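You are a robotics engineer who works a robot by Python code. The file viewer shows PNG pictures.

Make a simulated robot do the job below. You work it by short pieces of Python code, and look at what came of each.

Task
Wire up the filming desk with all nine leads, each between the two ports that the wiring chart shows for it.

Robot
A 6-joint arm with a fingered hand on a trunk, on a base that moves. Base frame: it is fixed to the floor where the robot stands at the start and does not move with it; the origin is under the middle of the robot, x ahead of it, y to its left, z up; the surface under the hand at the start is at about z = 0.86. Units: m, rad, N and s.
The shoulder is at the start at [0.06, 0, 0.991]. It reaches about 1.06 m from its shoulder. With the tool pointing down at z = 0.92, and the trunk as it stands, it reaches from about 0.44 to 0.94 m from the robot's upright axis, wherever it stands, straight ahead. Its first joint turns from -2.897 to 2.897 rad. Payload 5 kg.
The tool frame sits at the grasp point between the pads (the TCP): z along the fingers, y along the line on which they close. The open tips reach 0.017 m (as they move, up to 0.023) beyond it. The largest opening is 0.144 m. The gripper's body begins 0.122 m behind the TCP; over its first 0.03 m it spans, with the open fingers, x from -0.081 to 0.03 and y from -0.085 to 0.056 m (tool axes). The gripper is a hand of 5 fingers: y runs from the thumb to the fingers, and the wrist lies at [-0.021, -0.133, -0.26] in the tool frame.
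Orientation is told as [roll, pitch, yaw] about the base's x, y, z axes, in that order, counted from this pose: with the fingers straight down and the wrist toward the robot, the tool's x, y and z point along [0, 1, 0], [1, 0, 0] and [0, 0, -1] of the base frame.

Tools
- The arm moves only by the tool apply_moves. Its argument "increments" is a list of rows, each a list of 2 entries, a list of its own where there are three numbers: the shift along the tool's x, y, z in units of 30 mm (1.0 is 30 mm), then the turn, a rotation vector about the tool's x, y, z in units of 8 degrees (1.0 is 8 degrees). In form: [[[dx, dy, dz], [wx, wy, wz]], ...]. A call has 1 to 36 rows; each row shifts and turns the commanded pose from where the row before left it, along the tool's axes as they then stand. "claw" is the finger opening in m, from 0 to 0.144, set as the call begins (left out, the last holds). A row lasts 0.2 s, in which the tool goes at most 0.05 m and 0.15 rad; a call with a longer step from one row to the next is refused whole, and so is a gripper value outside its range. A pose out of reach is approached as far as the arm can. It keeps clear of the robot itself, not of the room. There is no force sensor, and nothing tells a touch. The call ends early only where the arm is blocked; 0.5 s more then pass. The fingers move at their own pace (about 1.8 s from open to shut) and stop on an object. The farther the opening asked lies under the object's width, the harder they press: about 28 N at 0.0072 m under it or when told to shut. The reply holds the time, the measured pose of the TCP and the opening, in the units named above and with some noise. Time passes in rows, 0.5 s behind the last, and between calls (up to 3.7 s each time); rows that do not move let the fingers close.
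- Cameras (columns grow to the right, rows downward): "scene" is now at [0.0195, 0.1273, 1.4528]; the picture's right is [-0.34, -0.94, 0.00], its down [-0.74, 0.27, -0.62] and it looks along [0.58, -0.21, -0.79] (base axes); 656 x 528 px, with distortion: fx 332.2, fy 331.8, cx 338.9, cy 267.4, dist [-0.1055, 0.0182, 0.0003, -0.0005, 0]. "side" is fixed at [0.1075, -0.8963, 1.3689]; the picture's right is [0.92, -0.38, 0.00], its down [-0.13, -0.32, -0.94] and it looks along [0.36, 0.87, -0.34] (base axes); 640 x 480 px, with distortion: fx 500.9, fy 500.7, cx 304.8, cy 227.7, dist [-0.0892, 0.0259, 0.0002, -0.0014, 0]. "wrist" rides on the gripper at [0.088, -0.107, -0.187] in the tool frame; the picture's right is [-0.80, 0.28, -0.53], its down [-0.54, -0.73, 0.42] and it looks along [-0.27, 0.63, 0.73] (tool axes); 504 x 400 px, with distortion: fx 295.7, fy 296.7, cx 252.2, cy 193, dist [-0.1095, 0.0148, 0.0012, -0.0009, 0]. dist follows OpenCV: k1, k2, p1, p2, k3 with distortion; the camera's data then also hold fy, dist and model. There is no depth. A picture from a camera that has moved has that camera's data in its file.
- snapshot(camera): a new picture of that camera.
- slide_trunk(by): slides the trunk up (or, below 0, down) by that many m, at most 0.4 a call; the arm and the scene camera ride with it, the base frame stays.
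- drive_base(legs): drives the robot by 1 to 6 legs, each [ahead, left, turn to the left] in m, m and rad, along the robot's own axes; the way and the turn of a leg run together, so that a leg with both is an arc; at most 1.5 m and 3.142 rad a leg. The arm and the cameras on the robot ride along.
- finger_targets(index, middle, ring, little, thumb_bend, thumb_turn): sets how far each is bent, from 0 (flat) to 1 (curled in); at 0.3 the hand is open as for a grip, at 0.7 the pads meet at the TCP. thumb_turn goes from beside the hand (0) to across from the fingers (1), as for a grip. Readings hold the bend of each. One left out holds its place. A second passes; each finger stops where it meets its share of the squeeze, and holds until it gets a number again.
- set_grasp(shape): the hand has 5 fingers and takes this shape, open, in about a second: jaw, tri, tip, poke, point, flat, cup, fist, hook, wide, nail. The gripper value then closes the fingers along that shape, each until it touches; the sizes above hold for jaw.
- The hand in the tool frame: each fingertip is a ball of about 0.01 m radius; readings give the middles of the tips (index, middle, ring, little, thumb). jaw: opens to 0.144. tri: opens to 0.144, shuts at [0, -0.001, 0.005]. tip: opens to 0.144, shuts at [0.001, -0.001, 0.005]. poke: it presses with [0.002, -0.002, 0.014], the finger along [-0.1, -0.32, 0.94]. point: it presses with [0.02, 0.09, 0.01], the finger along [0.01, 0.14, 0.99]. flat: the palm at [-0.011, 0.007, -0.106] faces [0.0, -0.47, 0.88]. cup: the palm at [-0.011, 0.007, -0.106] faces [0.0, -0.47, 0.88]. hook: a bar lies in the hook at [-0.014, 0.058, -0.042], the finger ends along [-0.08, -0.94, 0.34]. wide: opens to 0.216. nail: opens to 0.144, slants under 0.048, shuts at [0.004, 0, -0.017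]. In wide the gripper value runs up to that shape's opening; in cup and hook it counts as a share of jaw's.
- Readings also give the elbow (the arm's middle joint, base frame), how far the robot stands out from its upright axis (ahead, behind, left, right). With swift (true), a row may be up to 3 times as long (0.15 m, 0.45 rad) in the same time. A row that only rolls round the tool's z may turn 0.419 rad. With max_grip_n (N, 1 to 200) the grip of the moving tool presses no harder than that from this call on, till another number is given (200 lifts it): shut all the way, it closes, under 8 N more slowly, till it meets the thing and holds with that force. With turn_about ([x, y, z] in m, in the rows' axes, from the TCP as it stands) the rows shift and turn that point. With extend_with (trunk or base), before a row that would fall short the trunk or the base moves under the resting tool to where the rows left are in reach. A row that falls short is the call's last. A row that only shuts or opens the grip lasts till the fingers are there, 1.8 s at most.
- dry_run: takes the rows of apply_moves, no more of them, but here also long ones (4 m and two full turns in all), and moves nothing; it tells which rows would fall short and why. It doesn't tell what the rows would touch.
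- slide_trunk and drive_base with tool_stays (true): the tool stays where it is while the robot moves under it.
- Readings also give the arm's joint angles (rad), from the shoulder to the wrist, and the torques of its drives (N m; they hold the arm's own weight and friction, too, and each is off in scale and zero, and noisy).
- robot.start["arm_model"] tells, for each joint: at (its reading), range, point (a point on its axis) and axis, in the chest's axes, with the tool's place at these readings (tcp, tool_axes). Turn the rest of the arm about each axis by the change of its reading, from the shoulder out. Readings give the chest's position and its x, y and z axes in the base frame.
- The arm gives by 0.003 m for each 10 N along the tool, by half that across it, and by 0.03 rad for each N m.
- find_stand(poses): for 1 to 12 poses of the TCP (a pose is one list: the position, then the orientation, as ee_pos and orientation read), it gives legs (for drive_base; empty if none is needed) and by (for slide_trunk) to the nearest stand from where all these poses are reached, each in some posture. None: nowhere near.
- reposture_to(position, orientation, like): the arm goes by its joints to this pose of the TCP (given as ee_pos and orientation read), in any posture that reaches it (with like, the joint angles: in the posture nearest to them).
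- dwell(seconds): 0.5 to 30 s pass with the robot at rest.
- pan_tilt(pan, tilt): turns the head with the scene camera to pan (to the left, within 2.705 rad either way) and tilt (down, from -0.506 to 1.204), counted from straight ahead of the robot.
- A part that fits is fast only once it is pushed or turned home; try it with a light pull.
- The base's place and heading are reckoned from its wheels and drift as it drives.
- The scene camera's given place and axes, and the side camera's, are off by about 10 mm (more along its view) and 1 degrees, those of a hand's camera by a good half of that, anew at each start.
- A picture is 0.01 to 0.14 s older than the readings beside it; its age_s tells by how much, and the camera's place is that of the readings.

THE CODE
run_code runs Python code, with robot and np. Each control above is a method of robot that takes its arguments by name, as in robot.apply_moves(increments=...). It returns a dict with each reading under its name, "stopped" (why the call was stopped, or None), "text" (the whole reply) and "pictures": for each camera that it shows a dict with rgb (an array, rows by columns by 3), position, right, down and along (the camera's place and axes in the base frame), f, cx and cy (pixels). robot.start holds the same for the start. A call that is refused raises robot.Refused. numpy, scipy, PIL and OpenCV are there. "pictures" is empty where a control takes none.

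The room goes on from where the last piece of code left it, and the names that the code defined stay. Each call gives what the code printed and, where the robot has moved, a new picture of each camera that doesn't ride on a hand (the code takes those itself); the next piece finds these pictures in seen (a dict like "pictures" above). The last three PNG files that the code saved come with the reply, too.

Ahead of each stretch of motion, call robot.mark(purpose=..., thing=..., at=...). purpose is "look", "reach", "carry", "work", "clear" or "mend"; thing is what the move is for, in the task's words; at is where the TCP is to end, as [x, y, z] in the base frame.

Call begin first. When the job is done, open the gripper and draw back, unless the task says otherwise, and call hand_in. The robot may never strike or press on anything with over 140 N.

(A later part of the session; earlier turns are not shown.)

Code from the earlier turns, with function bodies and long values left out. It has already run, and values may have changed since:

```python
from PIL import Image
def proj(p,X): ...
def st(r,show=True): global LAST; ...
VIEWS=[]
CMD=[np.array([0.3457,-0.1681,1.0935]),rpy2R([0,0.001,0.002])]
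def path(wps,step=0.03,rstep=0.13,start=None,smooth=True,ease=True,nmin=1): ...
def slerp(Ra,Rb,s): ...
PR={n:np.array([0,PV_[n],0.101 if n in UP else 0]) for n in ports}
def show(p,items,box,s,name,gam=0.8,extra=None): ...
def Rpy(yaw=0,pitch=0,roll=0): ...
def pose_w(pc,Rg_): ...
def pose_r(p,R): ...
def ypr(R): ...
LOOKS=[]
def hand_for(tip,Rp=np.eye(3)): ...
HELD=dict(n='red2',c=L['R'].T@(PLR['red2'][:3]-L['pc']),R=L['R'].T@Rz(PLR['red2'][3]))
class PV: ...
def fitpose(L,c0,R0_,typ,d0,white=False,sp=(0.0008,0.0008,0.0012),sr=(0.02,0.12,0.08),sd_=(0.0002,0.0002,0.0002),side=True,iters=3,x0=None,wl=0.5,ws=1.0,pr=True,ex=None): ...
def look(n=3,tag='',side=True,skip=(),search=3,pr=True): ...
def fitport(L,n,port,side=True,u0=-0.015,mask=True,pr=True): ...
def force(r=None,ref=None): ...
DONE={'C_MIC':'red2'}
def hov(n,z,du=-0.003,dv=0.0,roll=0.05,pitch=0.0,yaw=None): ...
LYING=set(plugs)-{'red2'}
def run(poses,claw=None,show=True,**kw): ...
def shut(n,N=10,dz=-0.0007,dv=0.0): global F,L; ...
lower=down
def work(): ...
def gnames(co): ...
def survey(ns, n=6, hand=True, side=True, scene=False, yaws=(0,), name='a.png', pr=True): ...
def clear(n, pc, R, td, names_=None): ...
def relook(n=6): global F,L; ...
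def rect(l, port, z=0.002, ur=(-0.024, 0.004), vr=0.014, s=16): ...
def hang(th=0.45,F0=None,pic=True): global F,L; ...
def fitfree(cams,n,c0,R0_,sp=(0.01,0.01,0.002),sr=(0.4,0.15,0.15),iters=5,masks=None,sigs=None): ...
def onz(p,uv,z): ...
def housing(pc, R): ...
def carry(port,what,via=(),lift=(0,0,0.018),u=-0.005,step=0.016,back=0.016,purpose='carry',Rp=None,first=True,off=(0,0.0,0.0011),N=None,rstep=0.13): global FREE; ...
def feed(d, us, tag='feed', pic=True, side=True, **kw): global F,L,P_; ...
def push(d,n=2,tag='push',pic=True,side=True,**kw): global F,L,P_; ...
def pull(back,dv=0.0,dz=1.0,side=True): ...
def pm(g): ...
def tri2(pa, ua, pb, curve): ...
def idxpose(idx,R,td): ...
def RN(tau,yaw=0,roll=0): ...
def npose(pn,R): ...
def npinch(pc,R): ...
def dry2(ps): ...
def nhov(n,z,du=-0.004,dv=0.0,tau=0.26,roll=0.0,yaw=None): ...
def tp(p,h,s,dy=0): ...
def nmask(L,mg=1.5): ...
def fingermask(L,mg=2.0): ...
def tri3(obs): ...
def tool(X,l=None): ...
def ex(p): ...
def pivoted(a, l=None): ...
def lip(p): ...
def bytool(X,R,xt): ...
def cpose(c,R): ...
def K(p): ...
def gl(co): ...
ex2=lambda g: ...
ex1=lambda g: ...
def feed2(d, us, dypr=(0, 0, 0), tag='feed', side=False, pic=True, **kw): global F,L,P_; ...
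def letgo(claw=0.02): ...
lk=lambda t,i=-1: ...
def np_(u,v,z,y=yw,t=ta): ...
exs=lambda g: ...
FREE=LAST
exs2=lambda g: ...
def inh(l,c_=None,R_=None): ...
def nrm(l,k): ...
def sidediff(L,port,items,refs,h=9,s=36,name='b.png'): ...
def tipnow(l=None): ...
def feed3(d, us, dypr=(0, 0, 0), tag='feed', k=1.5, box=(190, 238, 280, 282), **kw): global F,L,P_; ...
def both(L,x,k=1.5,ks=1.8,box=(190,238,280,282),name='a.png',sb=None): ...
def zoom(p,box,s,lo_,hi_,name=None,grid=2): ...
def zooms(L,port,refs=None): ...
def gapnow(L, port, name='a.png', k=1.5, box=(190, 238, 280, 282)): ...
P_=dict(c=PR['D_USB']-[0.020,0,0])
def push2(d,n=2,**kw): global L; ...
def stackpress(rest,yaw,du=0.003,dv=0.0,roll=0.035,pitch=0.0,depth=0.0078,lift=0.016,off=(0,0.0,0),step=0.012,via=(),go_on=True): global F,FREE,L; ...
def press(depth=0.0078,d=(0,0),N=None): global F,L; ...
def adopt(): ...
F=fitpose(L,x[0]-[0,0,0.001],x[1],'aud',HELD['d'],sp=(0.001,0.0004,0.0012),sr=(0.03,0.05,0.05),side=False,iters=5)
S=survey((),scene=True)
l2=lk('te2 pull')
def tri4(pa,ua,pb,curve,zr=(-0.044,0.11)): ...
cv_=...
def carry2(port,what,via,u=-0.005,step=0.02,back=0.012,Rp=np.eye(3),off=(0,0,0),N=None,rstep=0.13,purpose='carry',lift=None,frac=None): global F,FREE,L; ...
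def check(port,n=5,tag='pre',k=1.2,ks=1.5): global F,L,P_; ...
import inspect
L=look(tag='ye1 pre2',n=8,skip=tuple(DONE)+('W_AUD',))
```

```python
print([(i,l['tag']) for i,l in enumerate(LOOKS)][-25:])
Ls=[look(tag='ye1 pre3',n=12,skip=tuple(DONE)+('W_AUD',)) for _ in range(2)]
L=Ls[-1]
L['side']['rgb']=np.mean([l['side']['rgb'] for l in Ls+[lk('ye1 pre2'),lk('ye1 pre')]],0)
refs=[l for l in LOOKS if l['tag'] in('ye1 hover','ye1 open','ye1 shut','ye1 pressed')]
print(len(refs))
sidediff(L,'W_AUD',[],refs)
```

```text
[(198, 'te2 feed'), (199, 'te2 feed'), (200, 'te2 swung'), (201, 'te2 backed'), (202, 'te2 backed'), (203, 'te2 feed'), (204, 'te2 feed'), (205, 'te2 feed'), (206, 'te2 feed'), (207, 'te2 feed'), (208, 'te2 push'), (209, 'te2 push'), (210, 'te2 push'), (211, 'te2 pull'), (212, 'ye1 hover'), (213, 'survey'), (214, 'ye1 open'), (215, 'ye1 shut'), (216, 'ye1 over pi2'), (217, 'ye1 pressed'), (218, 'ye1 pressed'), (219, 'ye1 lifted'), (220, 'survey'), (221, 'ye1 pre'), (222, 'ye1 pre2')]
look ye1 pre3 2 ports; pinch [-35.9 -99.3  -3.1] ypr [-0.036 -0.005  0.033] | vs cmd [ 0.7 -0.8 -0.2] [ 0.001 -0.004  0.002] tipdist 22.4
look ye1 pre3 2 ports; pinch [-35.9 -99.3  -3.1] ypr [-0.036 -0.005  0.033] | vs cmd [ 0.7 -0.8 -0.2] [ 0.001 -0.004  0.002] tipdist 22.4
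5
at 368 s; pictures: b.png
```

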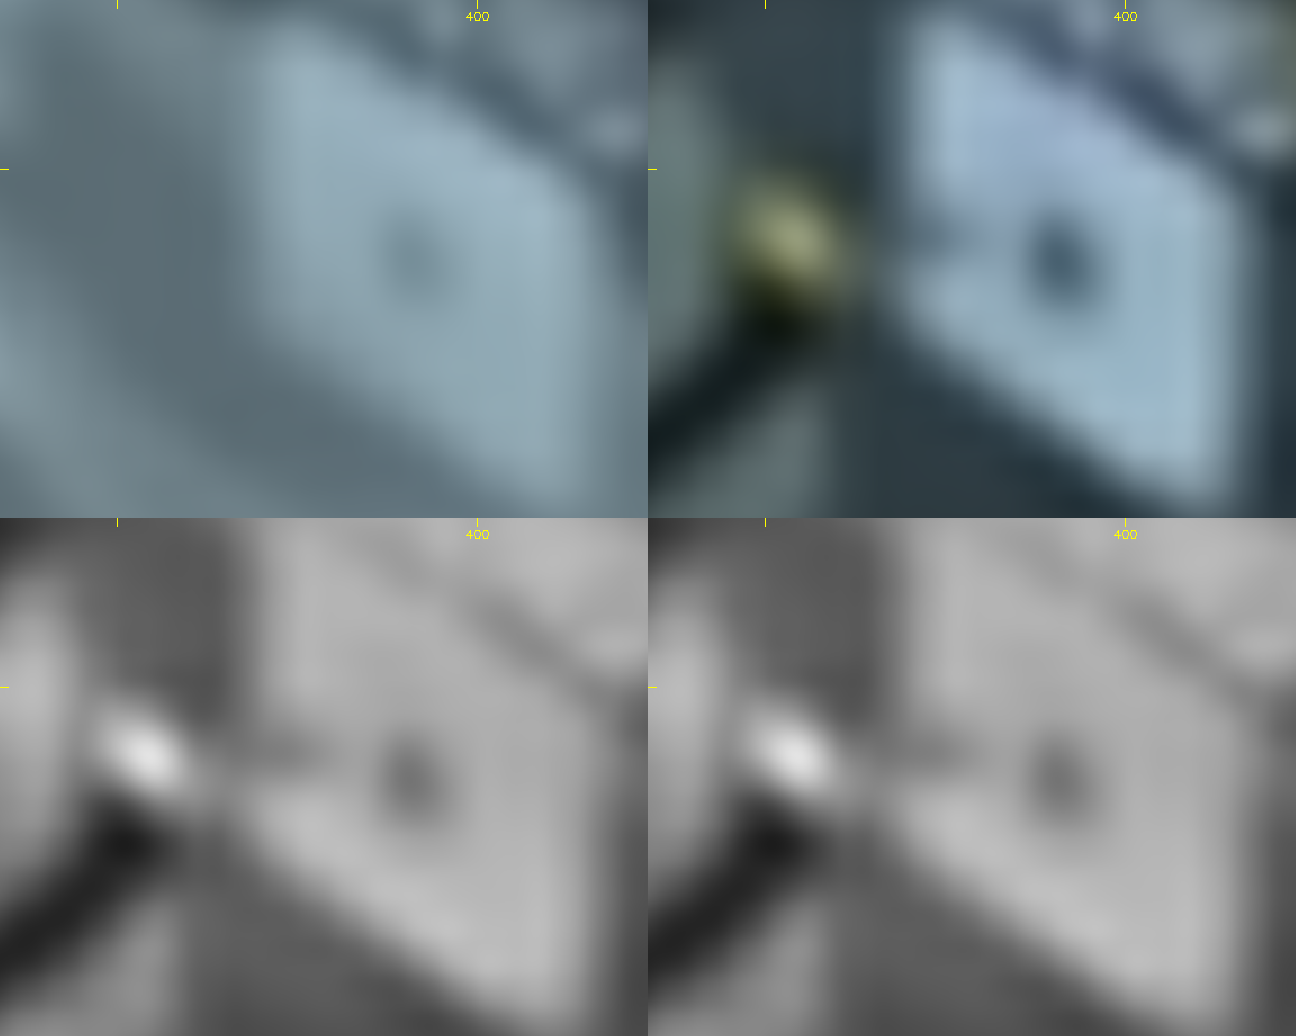

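```python
print(ypr(F['R']).round(3))
robot.mark(purpose='carry',thing='yellow plug into W_AUD',at=pose_w(pose_r(*CMD)[0]+[0.003,-0.003,-0.0017],pose_r(*CMD)[1])[0].tolist())
feed3((-3.1,-1.7),(1.2,3.0),dypr=(-0.03,0.02,0))
L=look(tag='ye1 feed',n=12,skip=tuple(DONE)+('W_AUD',))
def zooms2(L,port,a1=(40,220),a2=(10,110)):
    a=proj(L['cam'],PR[port])[0].round();b=proj(L['side'],PR[port])[0].round();print('port at',proj(L['cam'],PR[port])[0].round(2),proj(L['side'],PR[port])[0].round(2))
    o1=zoom(L['cam'],(a[0]-10,a[1]-15,a[0]+20,a[1]+15),28,*a1);o2=zoom(L['side'],(b[0]-8,b[1]-7,b[0]+6,b[1]+8),56,*a2)
    Image.fromarray(np.hstack([o1,o2])).save('b.png')
zooms2(L,'W_AUD',(30,170))
```

```text
[ 0.024  0.056 -0.046]
look ye1 feed 1 ports; pinch [ -34.4 -100.1   -3.9] ypr [-0.059  0.013  0.033] | vs cmd [-0.9  0.5  0. ] [ 0.008 -0.006  0.002] tipdist 22.4
['S_IN'] force [-0.4 -0.1  0.2] cmd [ -33.6 -100.6   -4. ]
tip [-2.9 -1.4 -0.6] [-0.032  0.015 -0.028]
look ye1 feed 1 ports; pinch [ -34.4 -100.1   -3.9] ypr [-0.059  0.013  0.033] | vs cmd [-0.9  0.5  0. ] [ 0.008 -0.006  0.002] tipdist 22.4
port at [199.77 254.9 ] [398.46 292.52]
at 370 s; pictures: scene, side, a.png, b.png
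```

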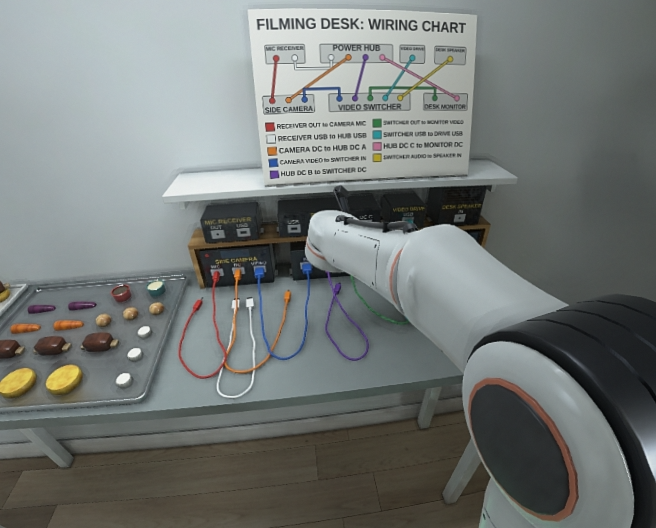

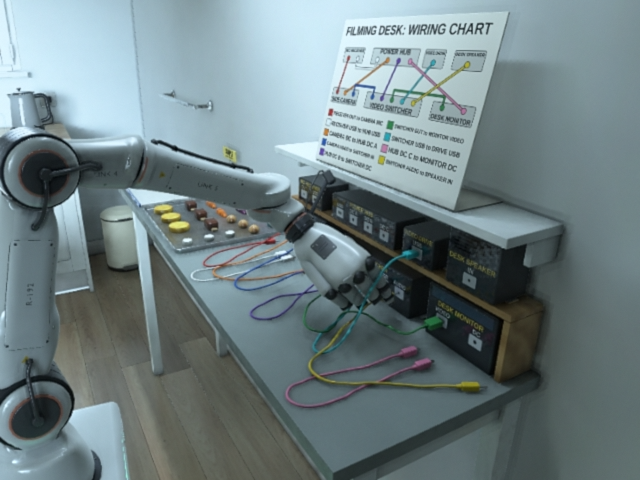

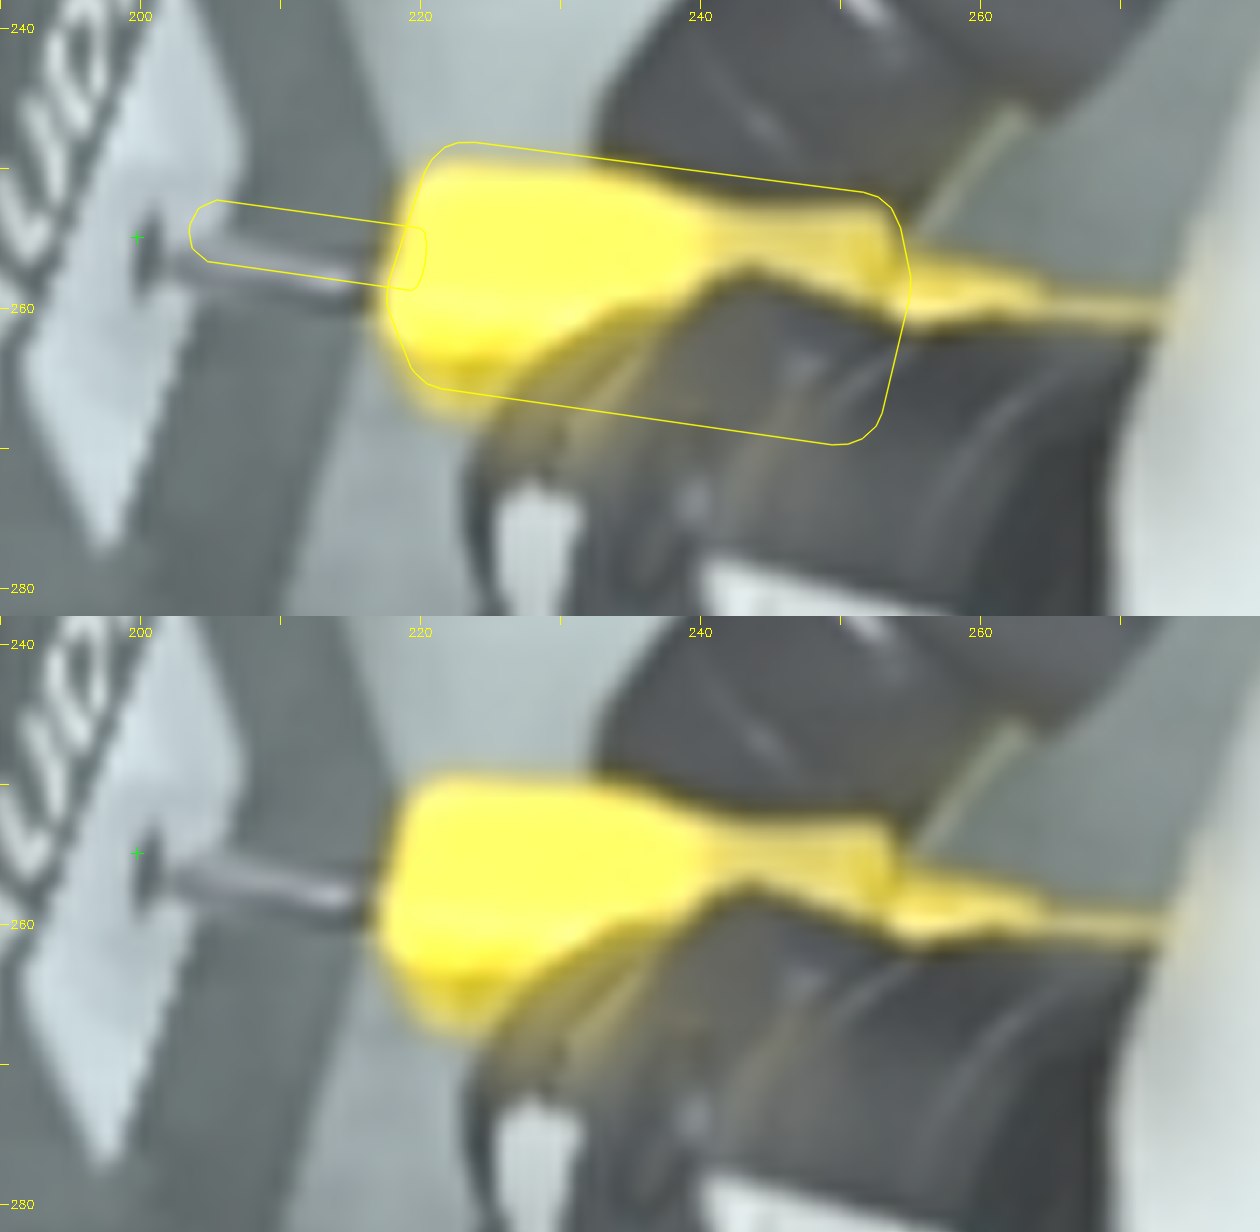

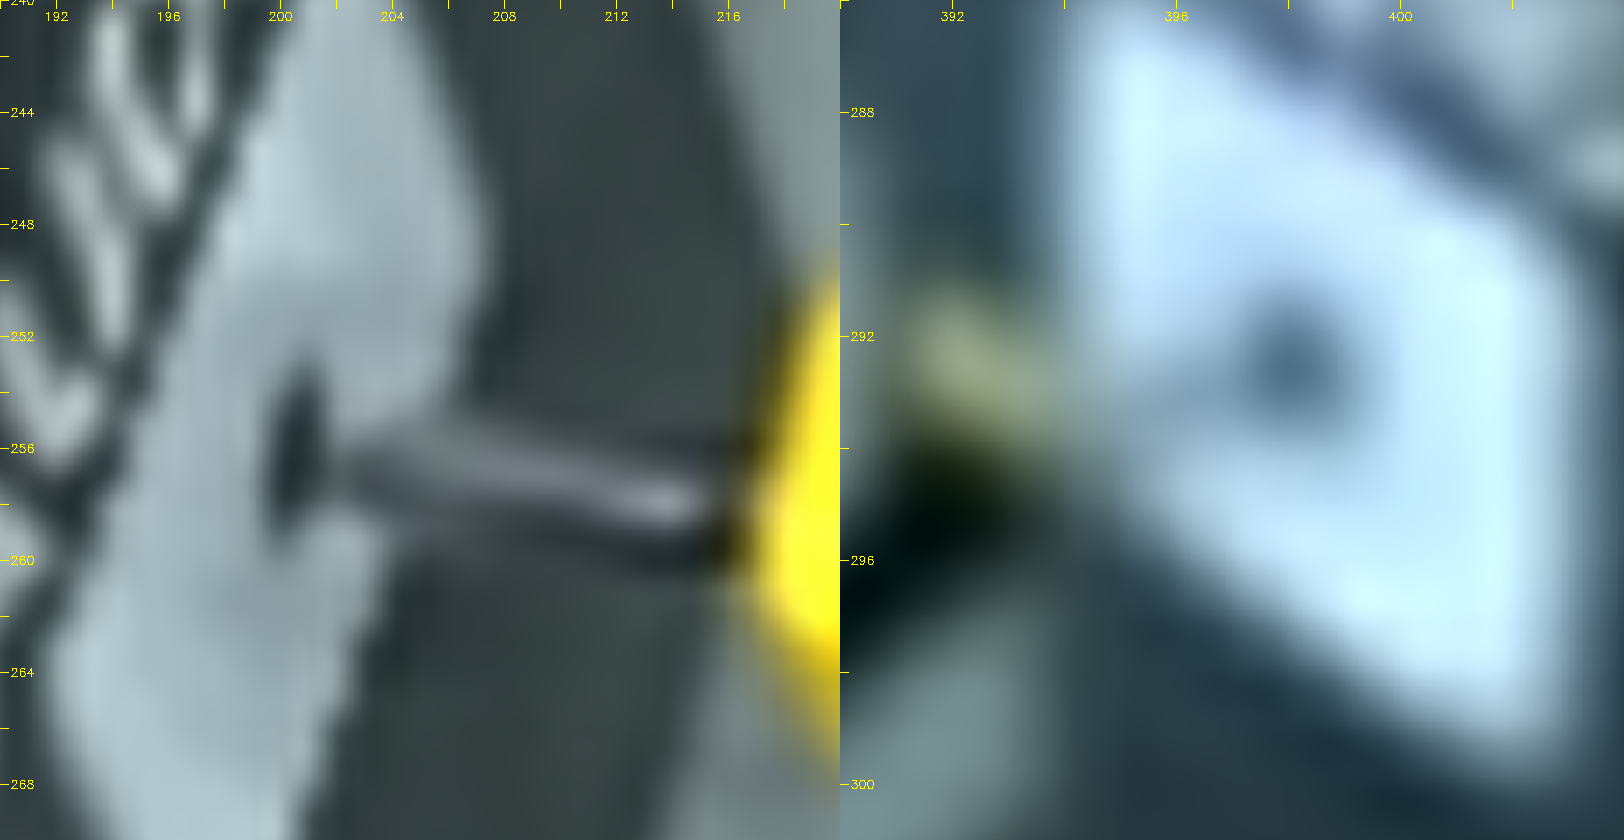

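```python
work()
push2((7.0,0.0,0.0),n=4)
zooms2(L,'W_AUD',(30,170))
gapnow(L,'W_AUD','a.png',k=1.2)
```

```text
look ye1 push 2 ports; pinch [ -27.8 -101.3   -3.4] ypr [-0.061  0.014  0.037] | vs cmd [-1.2 -0.7  0.6] [ 0.006 -0.005  0.006] tipdist 21.5
['H_C', 'S_IN'] force [2.6 0.5 0.6] cmd [ -26.6 -100.6   -4. ] read [ -27.1 -101.2   -4.3] [0.0025, 0.0104, 0.0061] [0.0, -0.0109, 0.0043]
port at [207.3 257.6] [398.46 292.52]
at 371 s; pictures: scene, side, b.png, a.png
```

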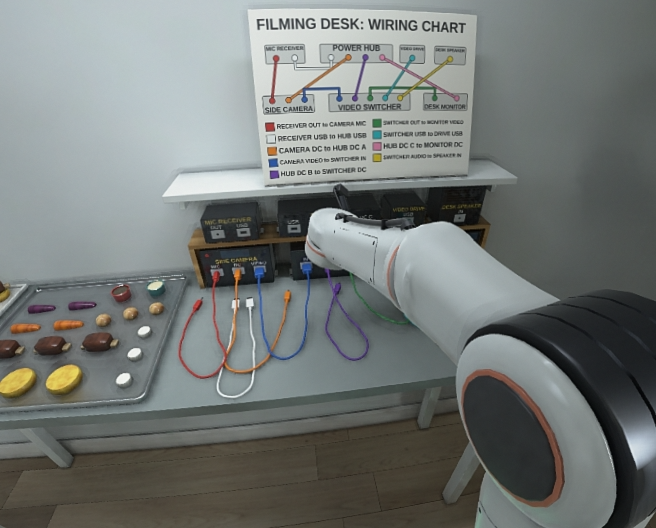

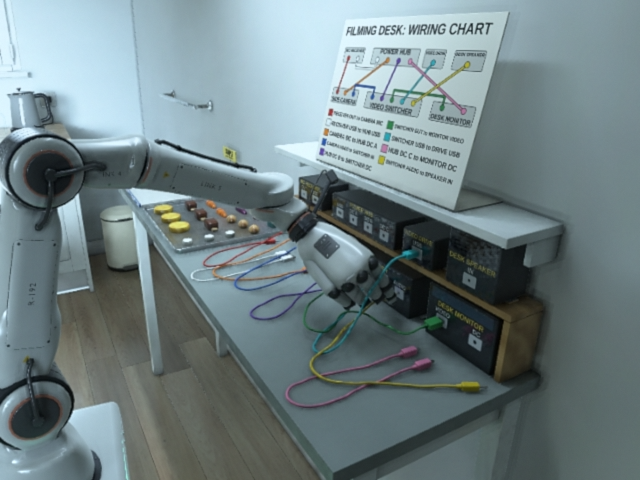

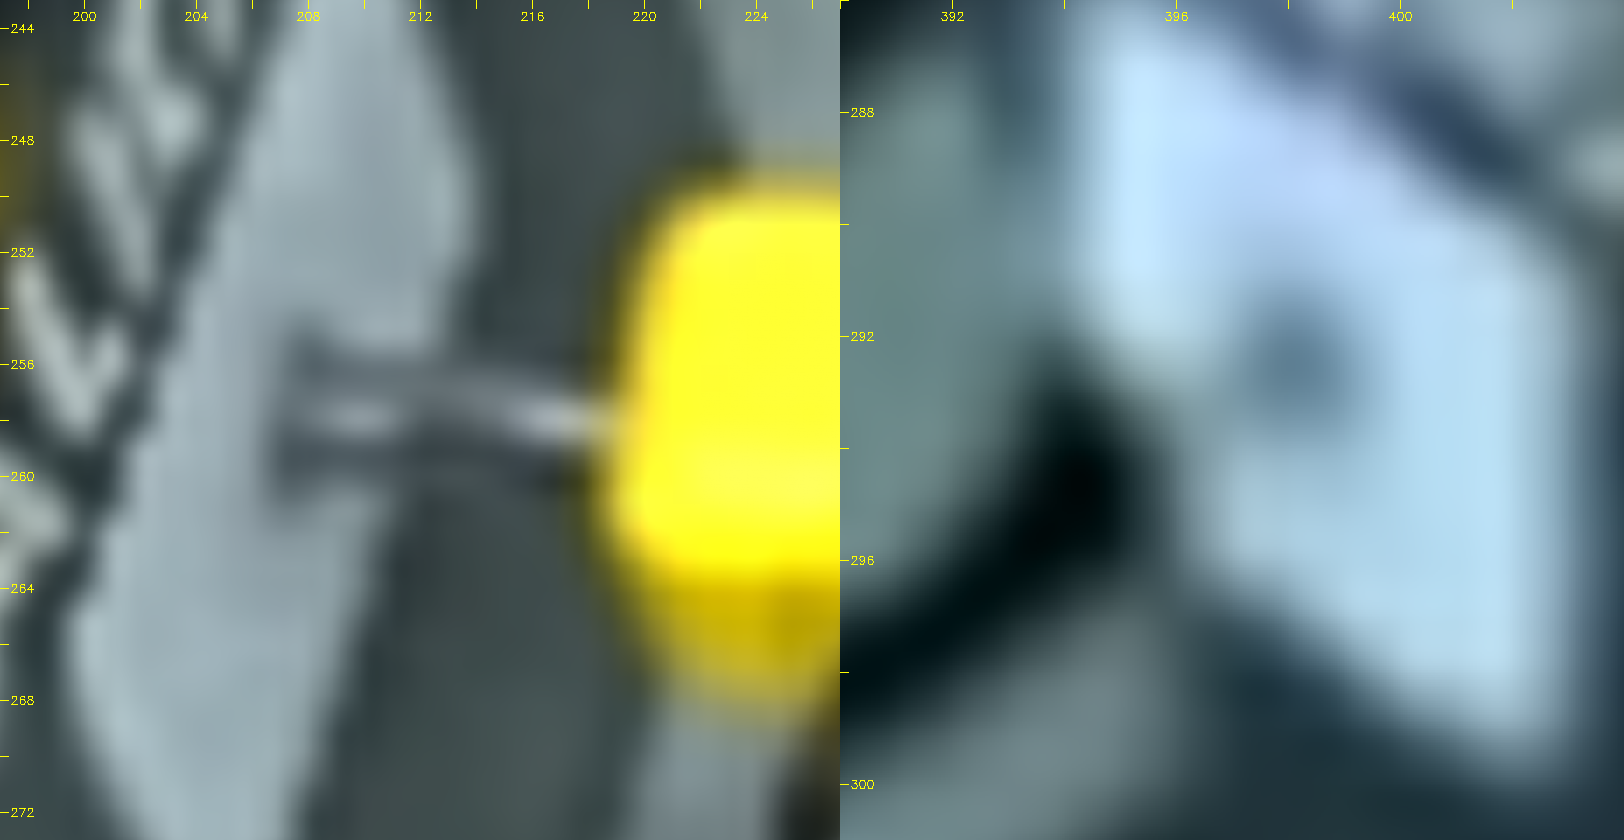

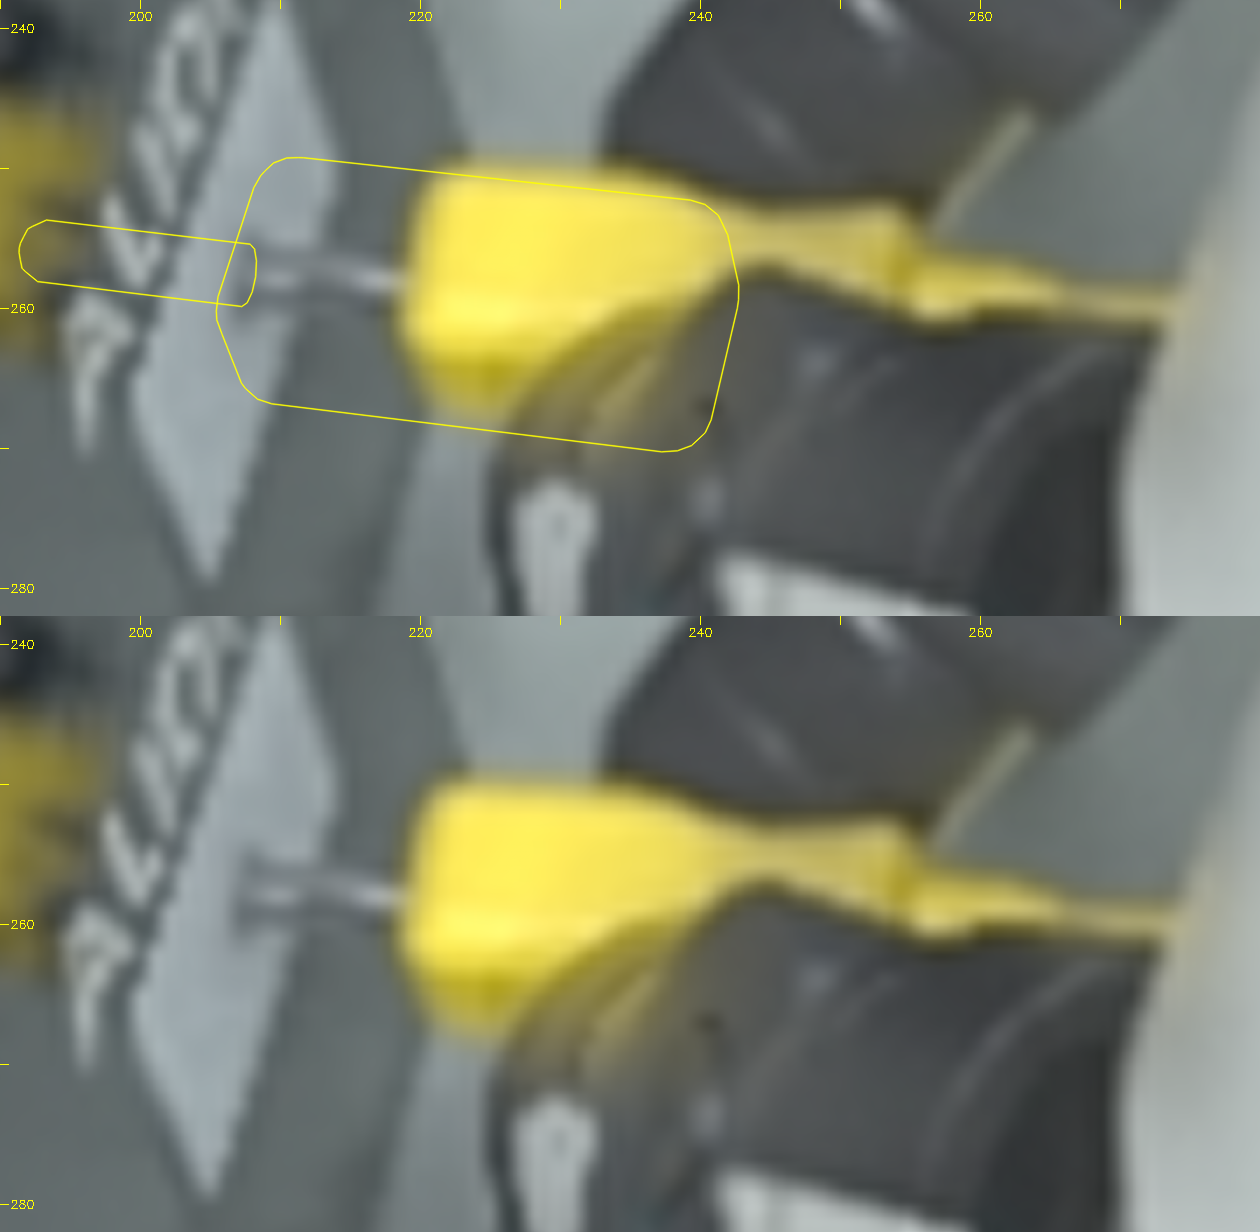

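```python
push2((7.0,1.0,-0.8),n=3)
```

```text
look ye1 push 2 ports; pinch [ -23.8 -100.9   -4.3] ypr [-0.068  0.014  0.037] | vs cmd [-4.2 -1.3  0.5] [-0.001 -0.005  0.006] tipdist 21.3
['H_C', 'S_IN'] force [10.2  1.6  0.3] cmd [-19.6 -99.6  -4.8] read [ -25.1 -100.6   -4.4] [0.0041, 0.0099, 0.0056] [-0.0008, -0.0107, 0.0037]
at 372 s; pictures: scene, side, b.png
```

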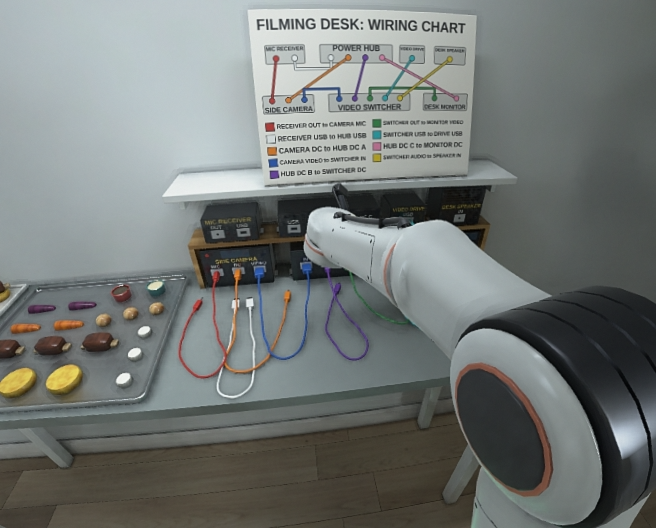

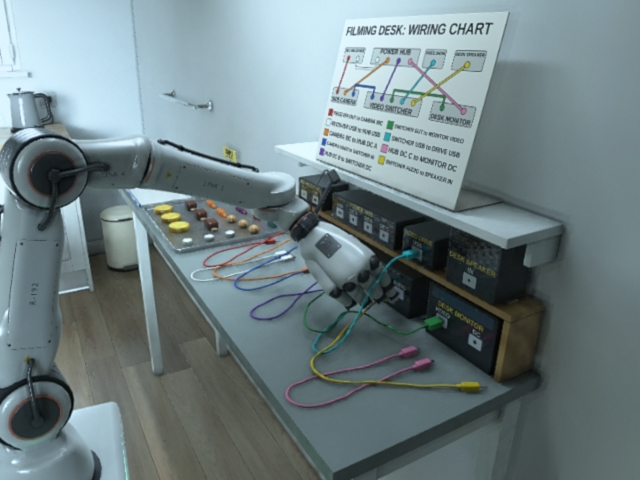

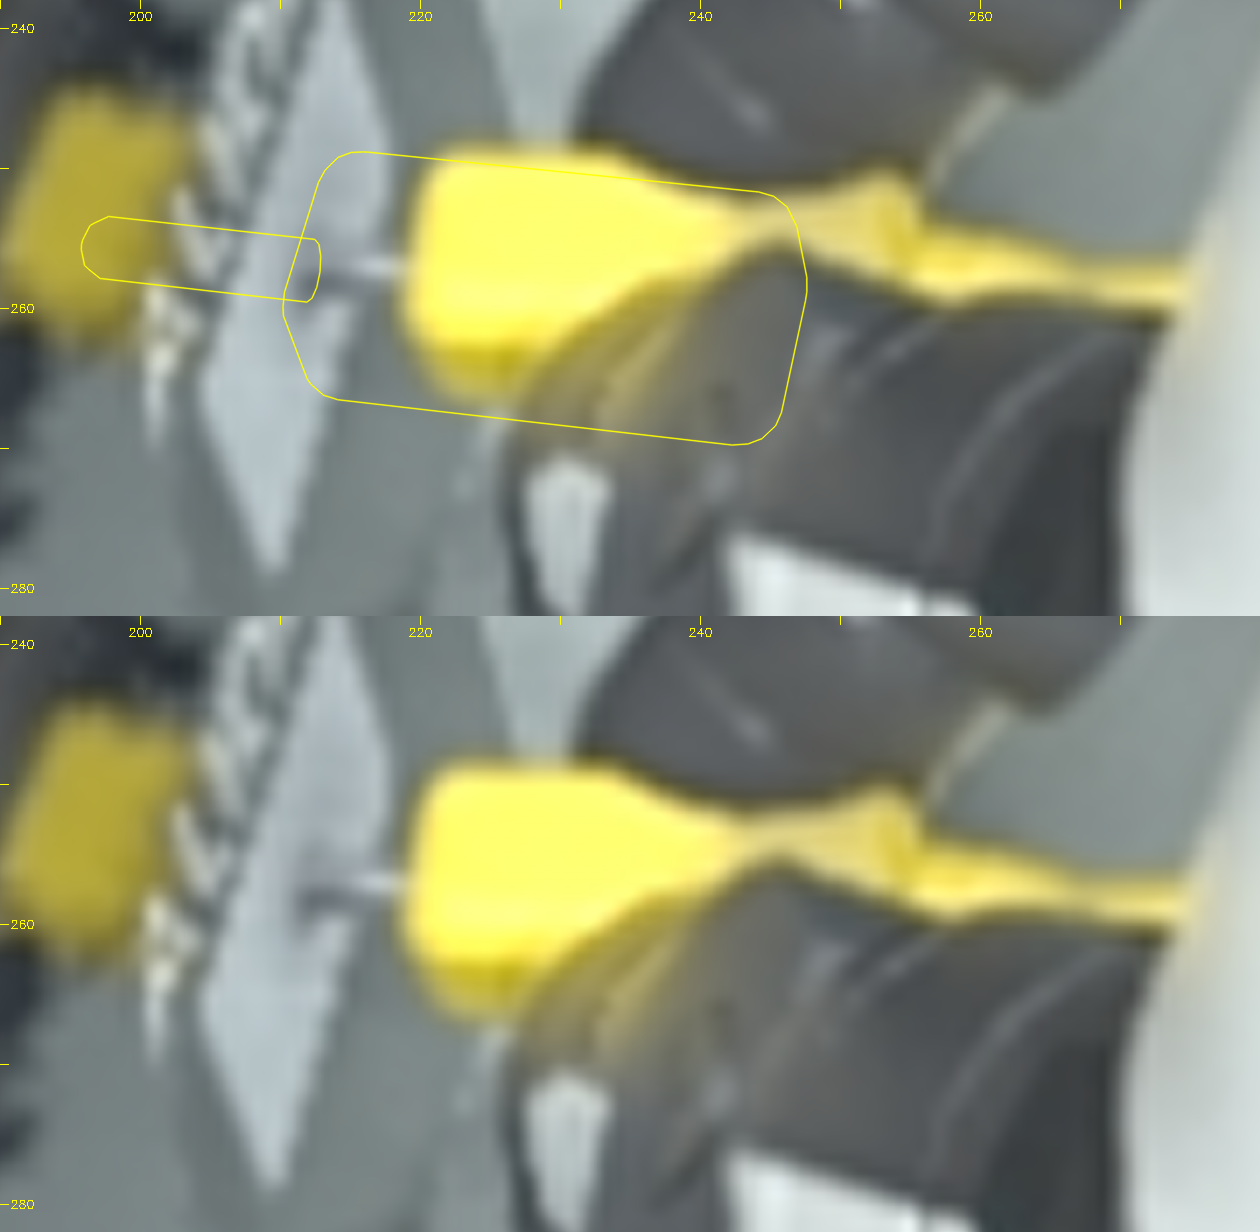

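```python
push2((5.0,1.6,-0.8),n=3)
print(fitport(L,'ye1','W_AUD',u0=-0.019,side=False)['c'])
```

```text
look ye1 push 1 ports; pinch [-20.3 -99.8  -4.4] ypr [-0.071  0.014  0.037] | vs cmd [-5.7 -1.8  1.1] [-0.004 -0.005  0.006] tipdist 22.0
['S_IN'] force [16.1  2.5 -3. ] cmd [-14.6 -98.   -5.6] read [-20.4 -99.8  -3.6] [0.0037, 0.0113, 0.0058] [-0.0032, -0.0093, 0.0023]
in port W_AUD gap mm 6.57 ypr [ 0.034  0.036 -0.196] off [-0.2  0.2] cost 38.6
[-0.0203 -0.1007  0.0007]
at 373 s; pictures: scene, side, b.png
```

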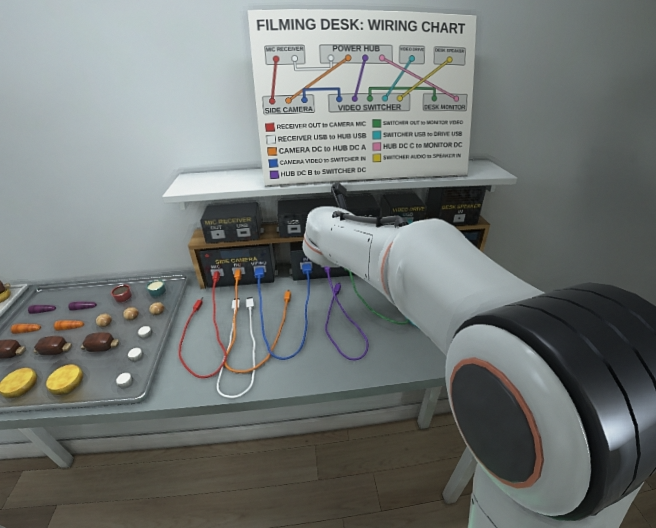

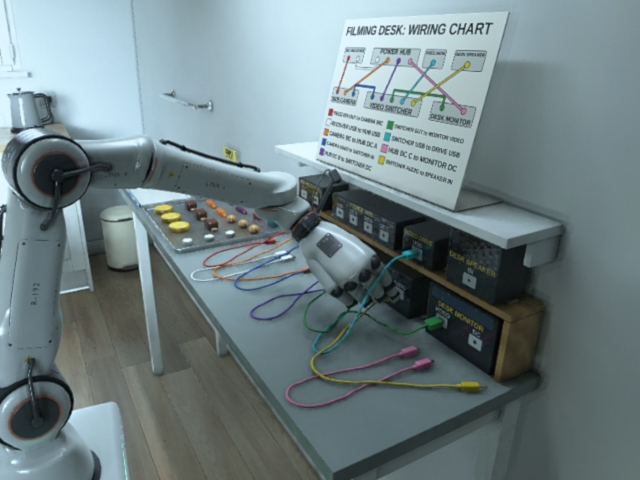

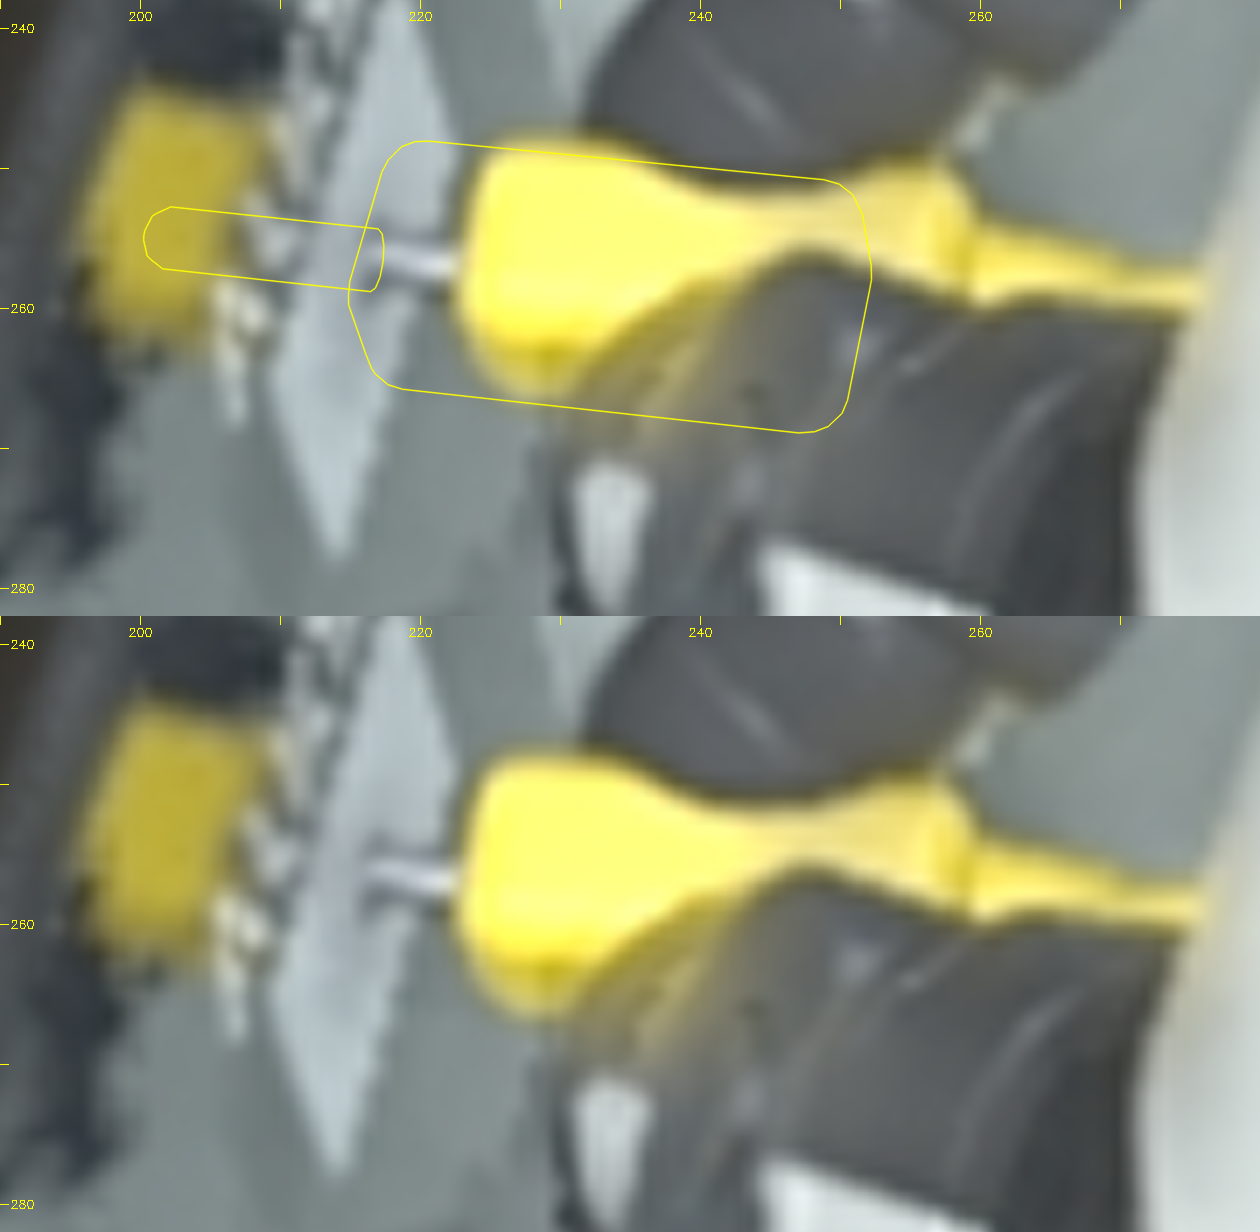

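```python
print(L.keys())
for l in LOOKS:
    if l['tag'].split()[0] in('red2','ye1','pu2') and len(l['tag'].split())>1 and l['tag'].split()[1] in('push','pull','feed'):
        print(l['tag'],(l['pc']*1000).round(1),((l['pc']-l['cmd'][0])*1000).round(1),ypr(l['R']).round(3),(l['tips']*1000).round(1).tolist())
```

```text
dict_keys(['cam', 'pc', 'R', 'tips', 'r', 'cmd', 'tag', 'i', 'side'])
pu2 feed [-27.4  49.5   4.7] [-0.1  0.6 -0.7] [-0.022  0.007  0.095] [[-26.2, 33.9, 4.8], [-26.8, 63.7, 5.3]]
pu2 feed [-26.3  51.1   4.5] [-0.2  1.2 -0.8] [-0.022  0.007  0.095] [[-25.3, 35.6, 4.6], [-24.7, 64.0, 5.6]]
pu2 push [-23.   50.1   4.5] [-1.4  0.3  0.1] [-0.023  0.007  0.095] [[-22.5, 34.8, 4.2], [-22.8, 63.2, 6.0]]
pu2 push [-16.9  50.3   4.2] [-2.8  0.3  0.7] [-0.026  0.007  0.095] [[-15.3, 34.9, 4.5], [-16.7, 62.4, 5.9]]
pu2 push [-16.4  50.6   4.5] [-5.3  0.2  1.2] [-0.026  0.008  0.096] [[-14.7, 35.2, 4.7], [-16.2, 62.7, 6.1]]
pu2 pull [-18.7  51.3   4.2] [ 2.4  0.7 -0.8] [-0.02   0.004  0.096] [[-17.7, 36.8, 4.1], [-17.1, 63.8, 7.0]]
ye1 feed [ -34.4 -100.1   -3.9] [-0.9  0.5  0. ] [-0.059  0.013  0.033] [[-33.1, -111.7, -2.9], [-33.8, -89.3, -3.1]]
ye1 feed [ -34.4 -100.1   -3.9] [-0.9  0.5  0. ] [-0.059  0.013  0.033] [[-33.1, -111.7, -2.8], [-33.8, -89.3, -3.1]]
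ye1 push [ -27.8 -101.3   -3.4] [-1.2 -0.7  0.6] [-0.061  0.014  0.037] [[-26.4, -112.9, -2.3], [-27.1, -91.4, -3.1]]
ye1 push [ -23.8 -100.9   -4.3] [-4.2 -1.3  0.5] [-0.068  0.014  0.037] [[-21.6, -112.1, -1.8], [-24.1, -91.1, -4.0]]
ye1 push [-20.3 -99.8  -4.4] [-5.7 -1.8  1.1] [-0.071  0.014  0.037] [[-18.4, -112.4, -2.4], [-23.4, -91.1, -4.6]]
at 373 s; pictures: none, as the robot has not moved
```

```python
cp,cR=pose_r(*CMD)
tgt=np.array([-0.0255,-0.0992,0.0012]);Rt=Rpy(-0.06,0.01,0.04)
robot.mark(purpose='mend',thing='take the half-inserted yellow plug anew at axis height',at=pose_w(tgt,Rt)[0].tolist())
run([pose_w(np.array([-0.0215,-0.0992,-0.0048]),cR)],show=False)
run([pose_w(np.array([-0.0225,-0.0992,-0.0048]),cR)],claw=0.018,show=False,max_grip_n=20)
run([pose_w(np.array([-0.024,-0.0992,-0.002]),cR),pose_w(tgt,Rt)],show=False)
FREE=LAST
L=look(tag='ye1 regrip open',n=6,skip=tuple(DONE)+('W_AUD',));print((L['tips']*1000).round(1).tolist())
P_=fitport(L,'ye1','W_AUD',u0=-0.020,side=False);print((P_['c']*1000).round(1))
both(L,(P_['c'],P_['R'],'aud'),k=1.1,ks=1.5,box=(185,232,275,282),sb=tuple(np.tile(proj(L['side'],PR['W_AUD'])[0],2)+[-24,-9,8,9]))
```

```text
look ye1 regrip open 2 ports; pinch [-25.9 -99.5   0.4] ypr [-0.06   0.013  0.036] | vs cmd [-0.4 -0.3 -0.8] [-0.     0.003 -0.003] tipdist 39.5
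[[-26.9, -118.7, 1.0], [-24.4, -79.3, 0.8]]
in port W_AUD gap mm 6.52 ypr [-0.006 -0.04  -0.154] off [0.5 0. ] cost 53.3
[-20.3 -99.5  -0.5]
at 375 s; pictures: scene, side, a.png
```

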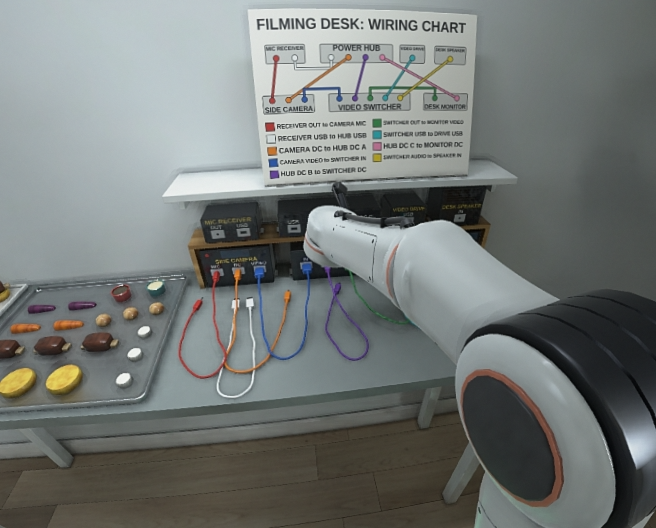

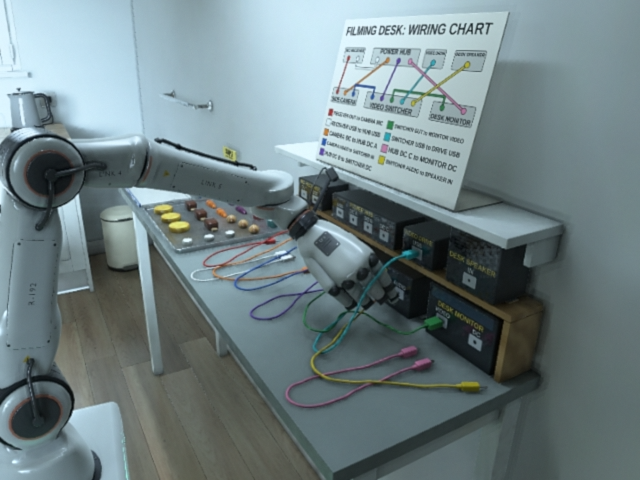

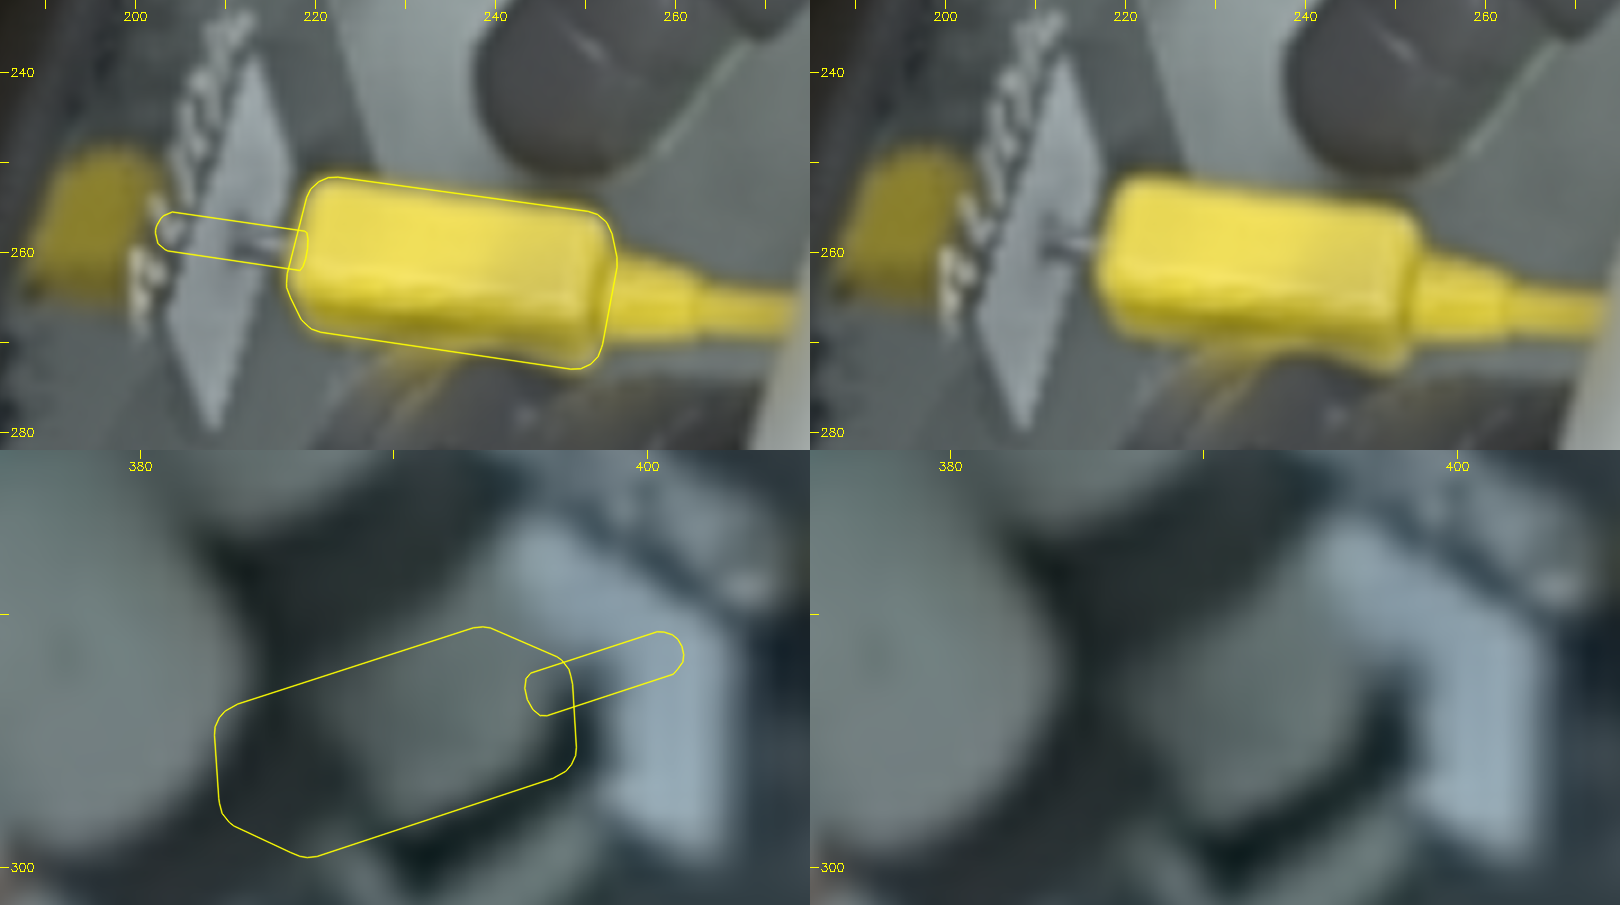

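```python
cp,cR=pose_r(*CMD)
run([pose_w(cp+[0.0003,-0.0003,-0.0003],cR)],claw=0.0,max_grip_n=18,show=False)
push2((0.5,0,0),n=1)
P_=fitport(L,'ye1','W_AUD',u0=-0.020,side=False);print((P_['c']*1000).round(1),(L['tips']*1000).round(1).tolist())
```

```text
look ye1 push 2 ports; pinch [-24.6 -99.5   1.1] ypr [-0.062  0.005  0.042] | vs cmd [0.1 0.  0.2] [-0.002 -0.005  0.002] tipdist 25.9
['H_C', 'S_IN'] force [1.8 1.6 0.8] cmd [-24.7 -99.5   0.9] read [-25.8 -99.9   1.6] [0.0017, 0.013, 0.0063] [0.0001, -0.0127, 0.0035]
in port W_AUD gap mm 6.35 ypr [-0.004 -0.028 -0.118] off [ 0.3 -0.1] cost 36.4
[-20.1 -99.6  -0.5] [[-24.1, -113.6, 1.4], [-24.2, -87.7, 2.1]]
at 377 s; pictures: scene, side, b.png
```

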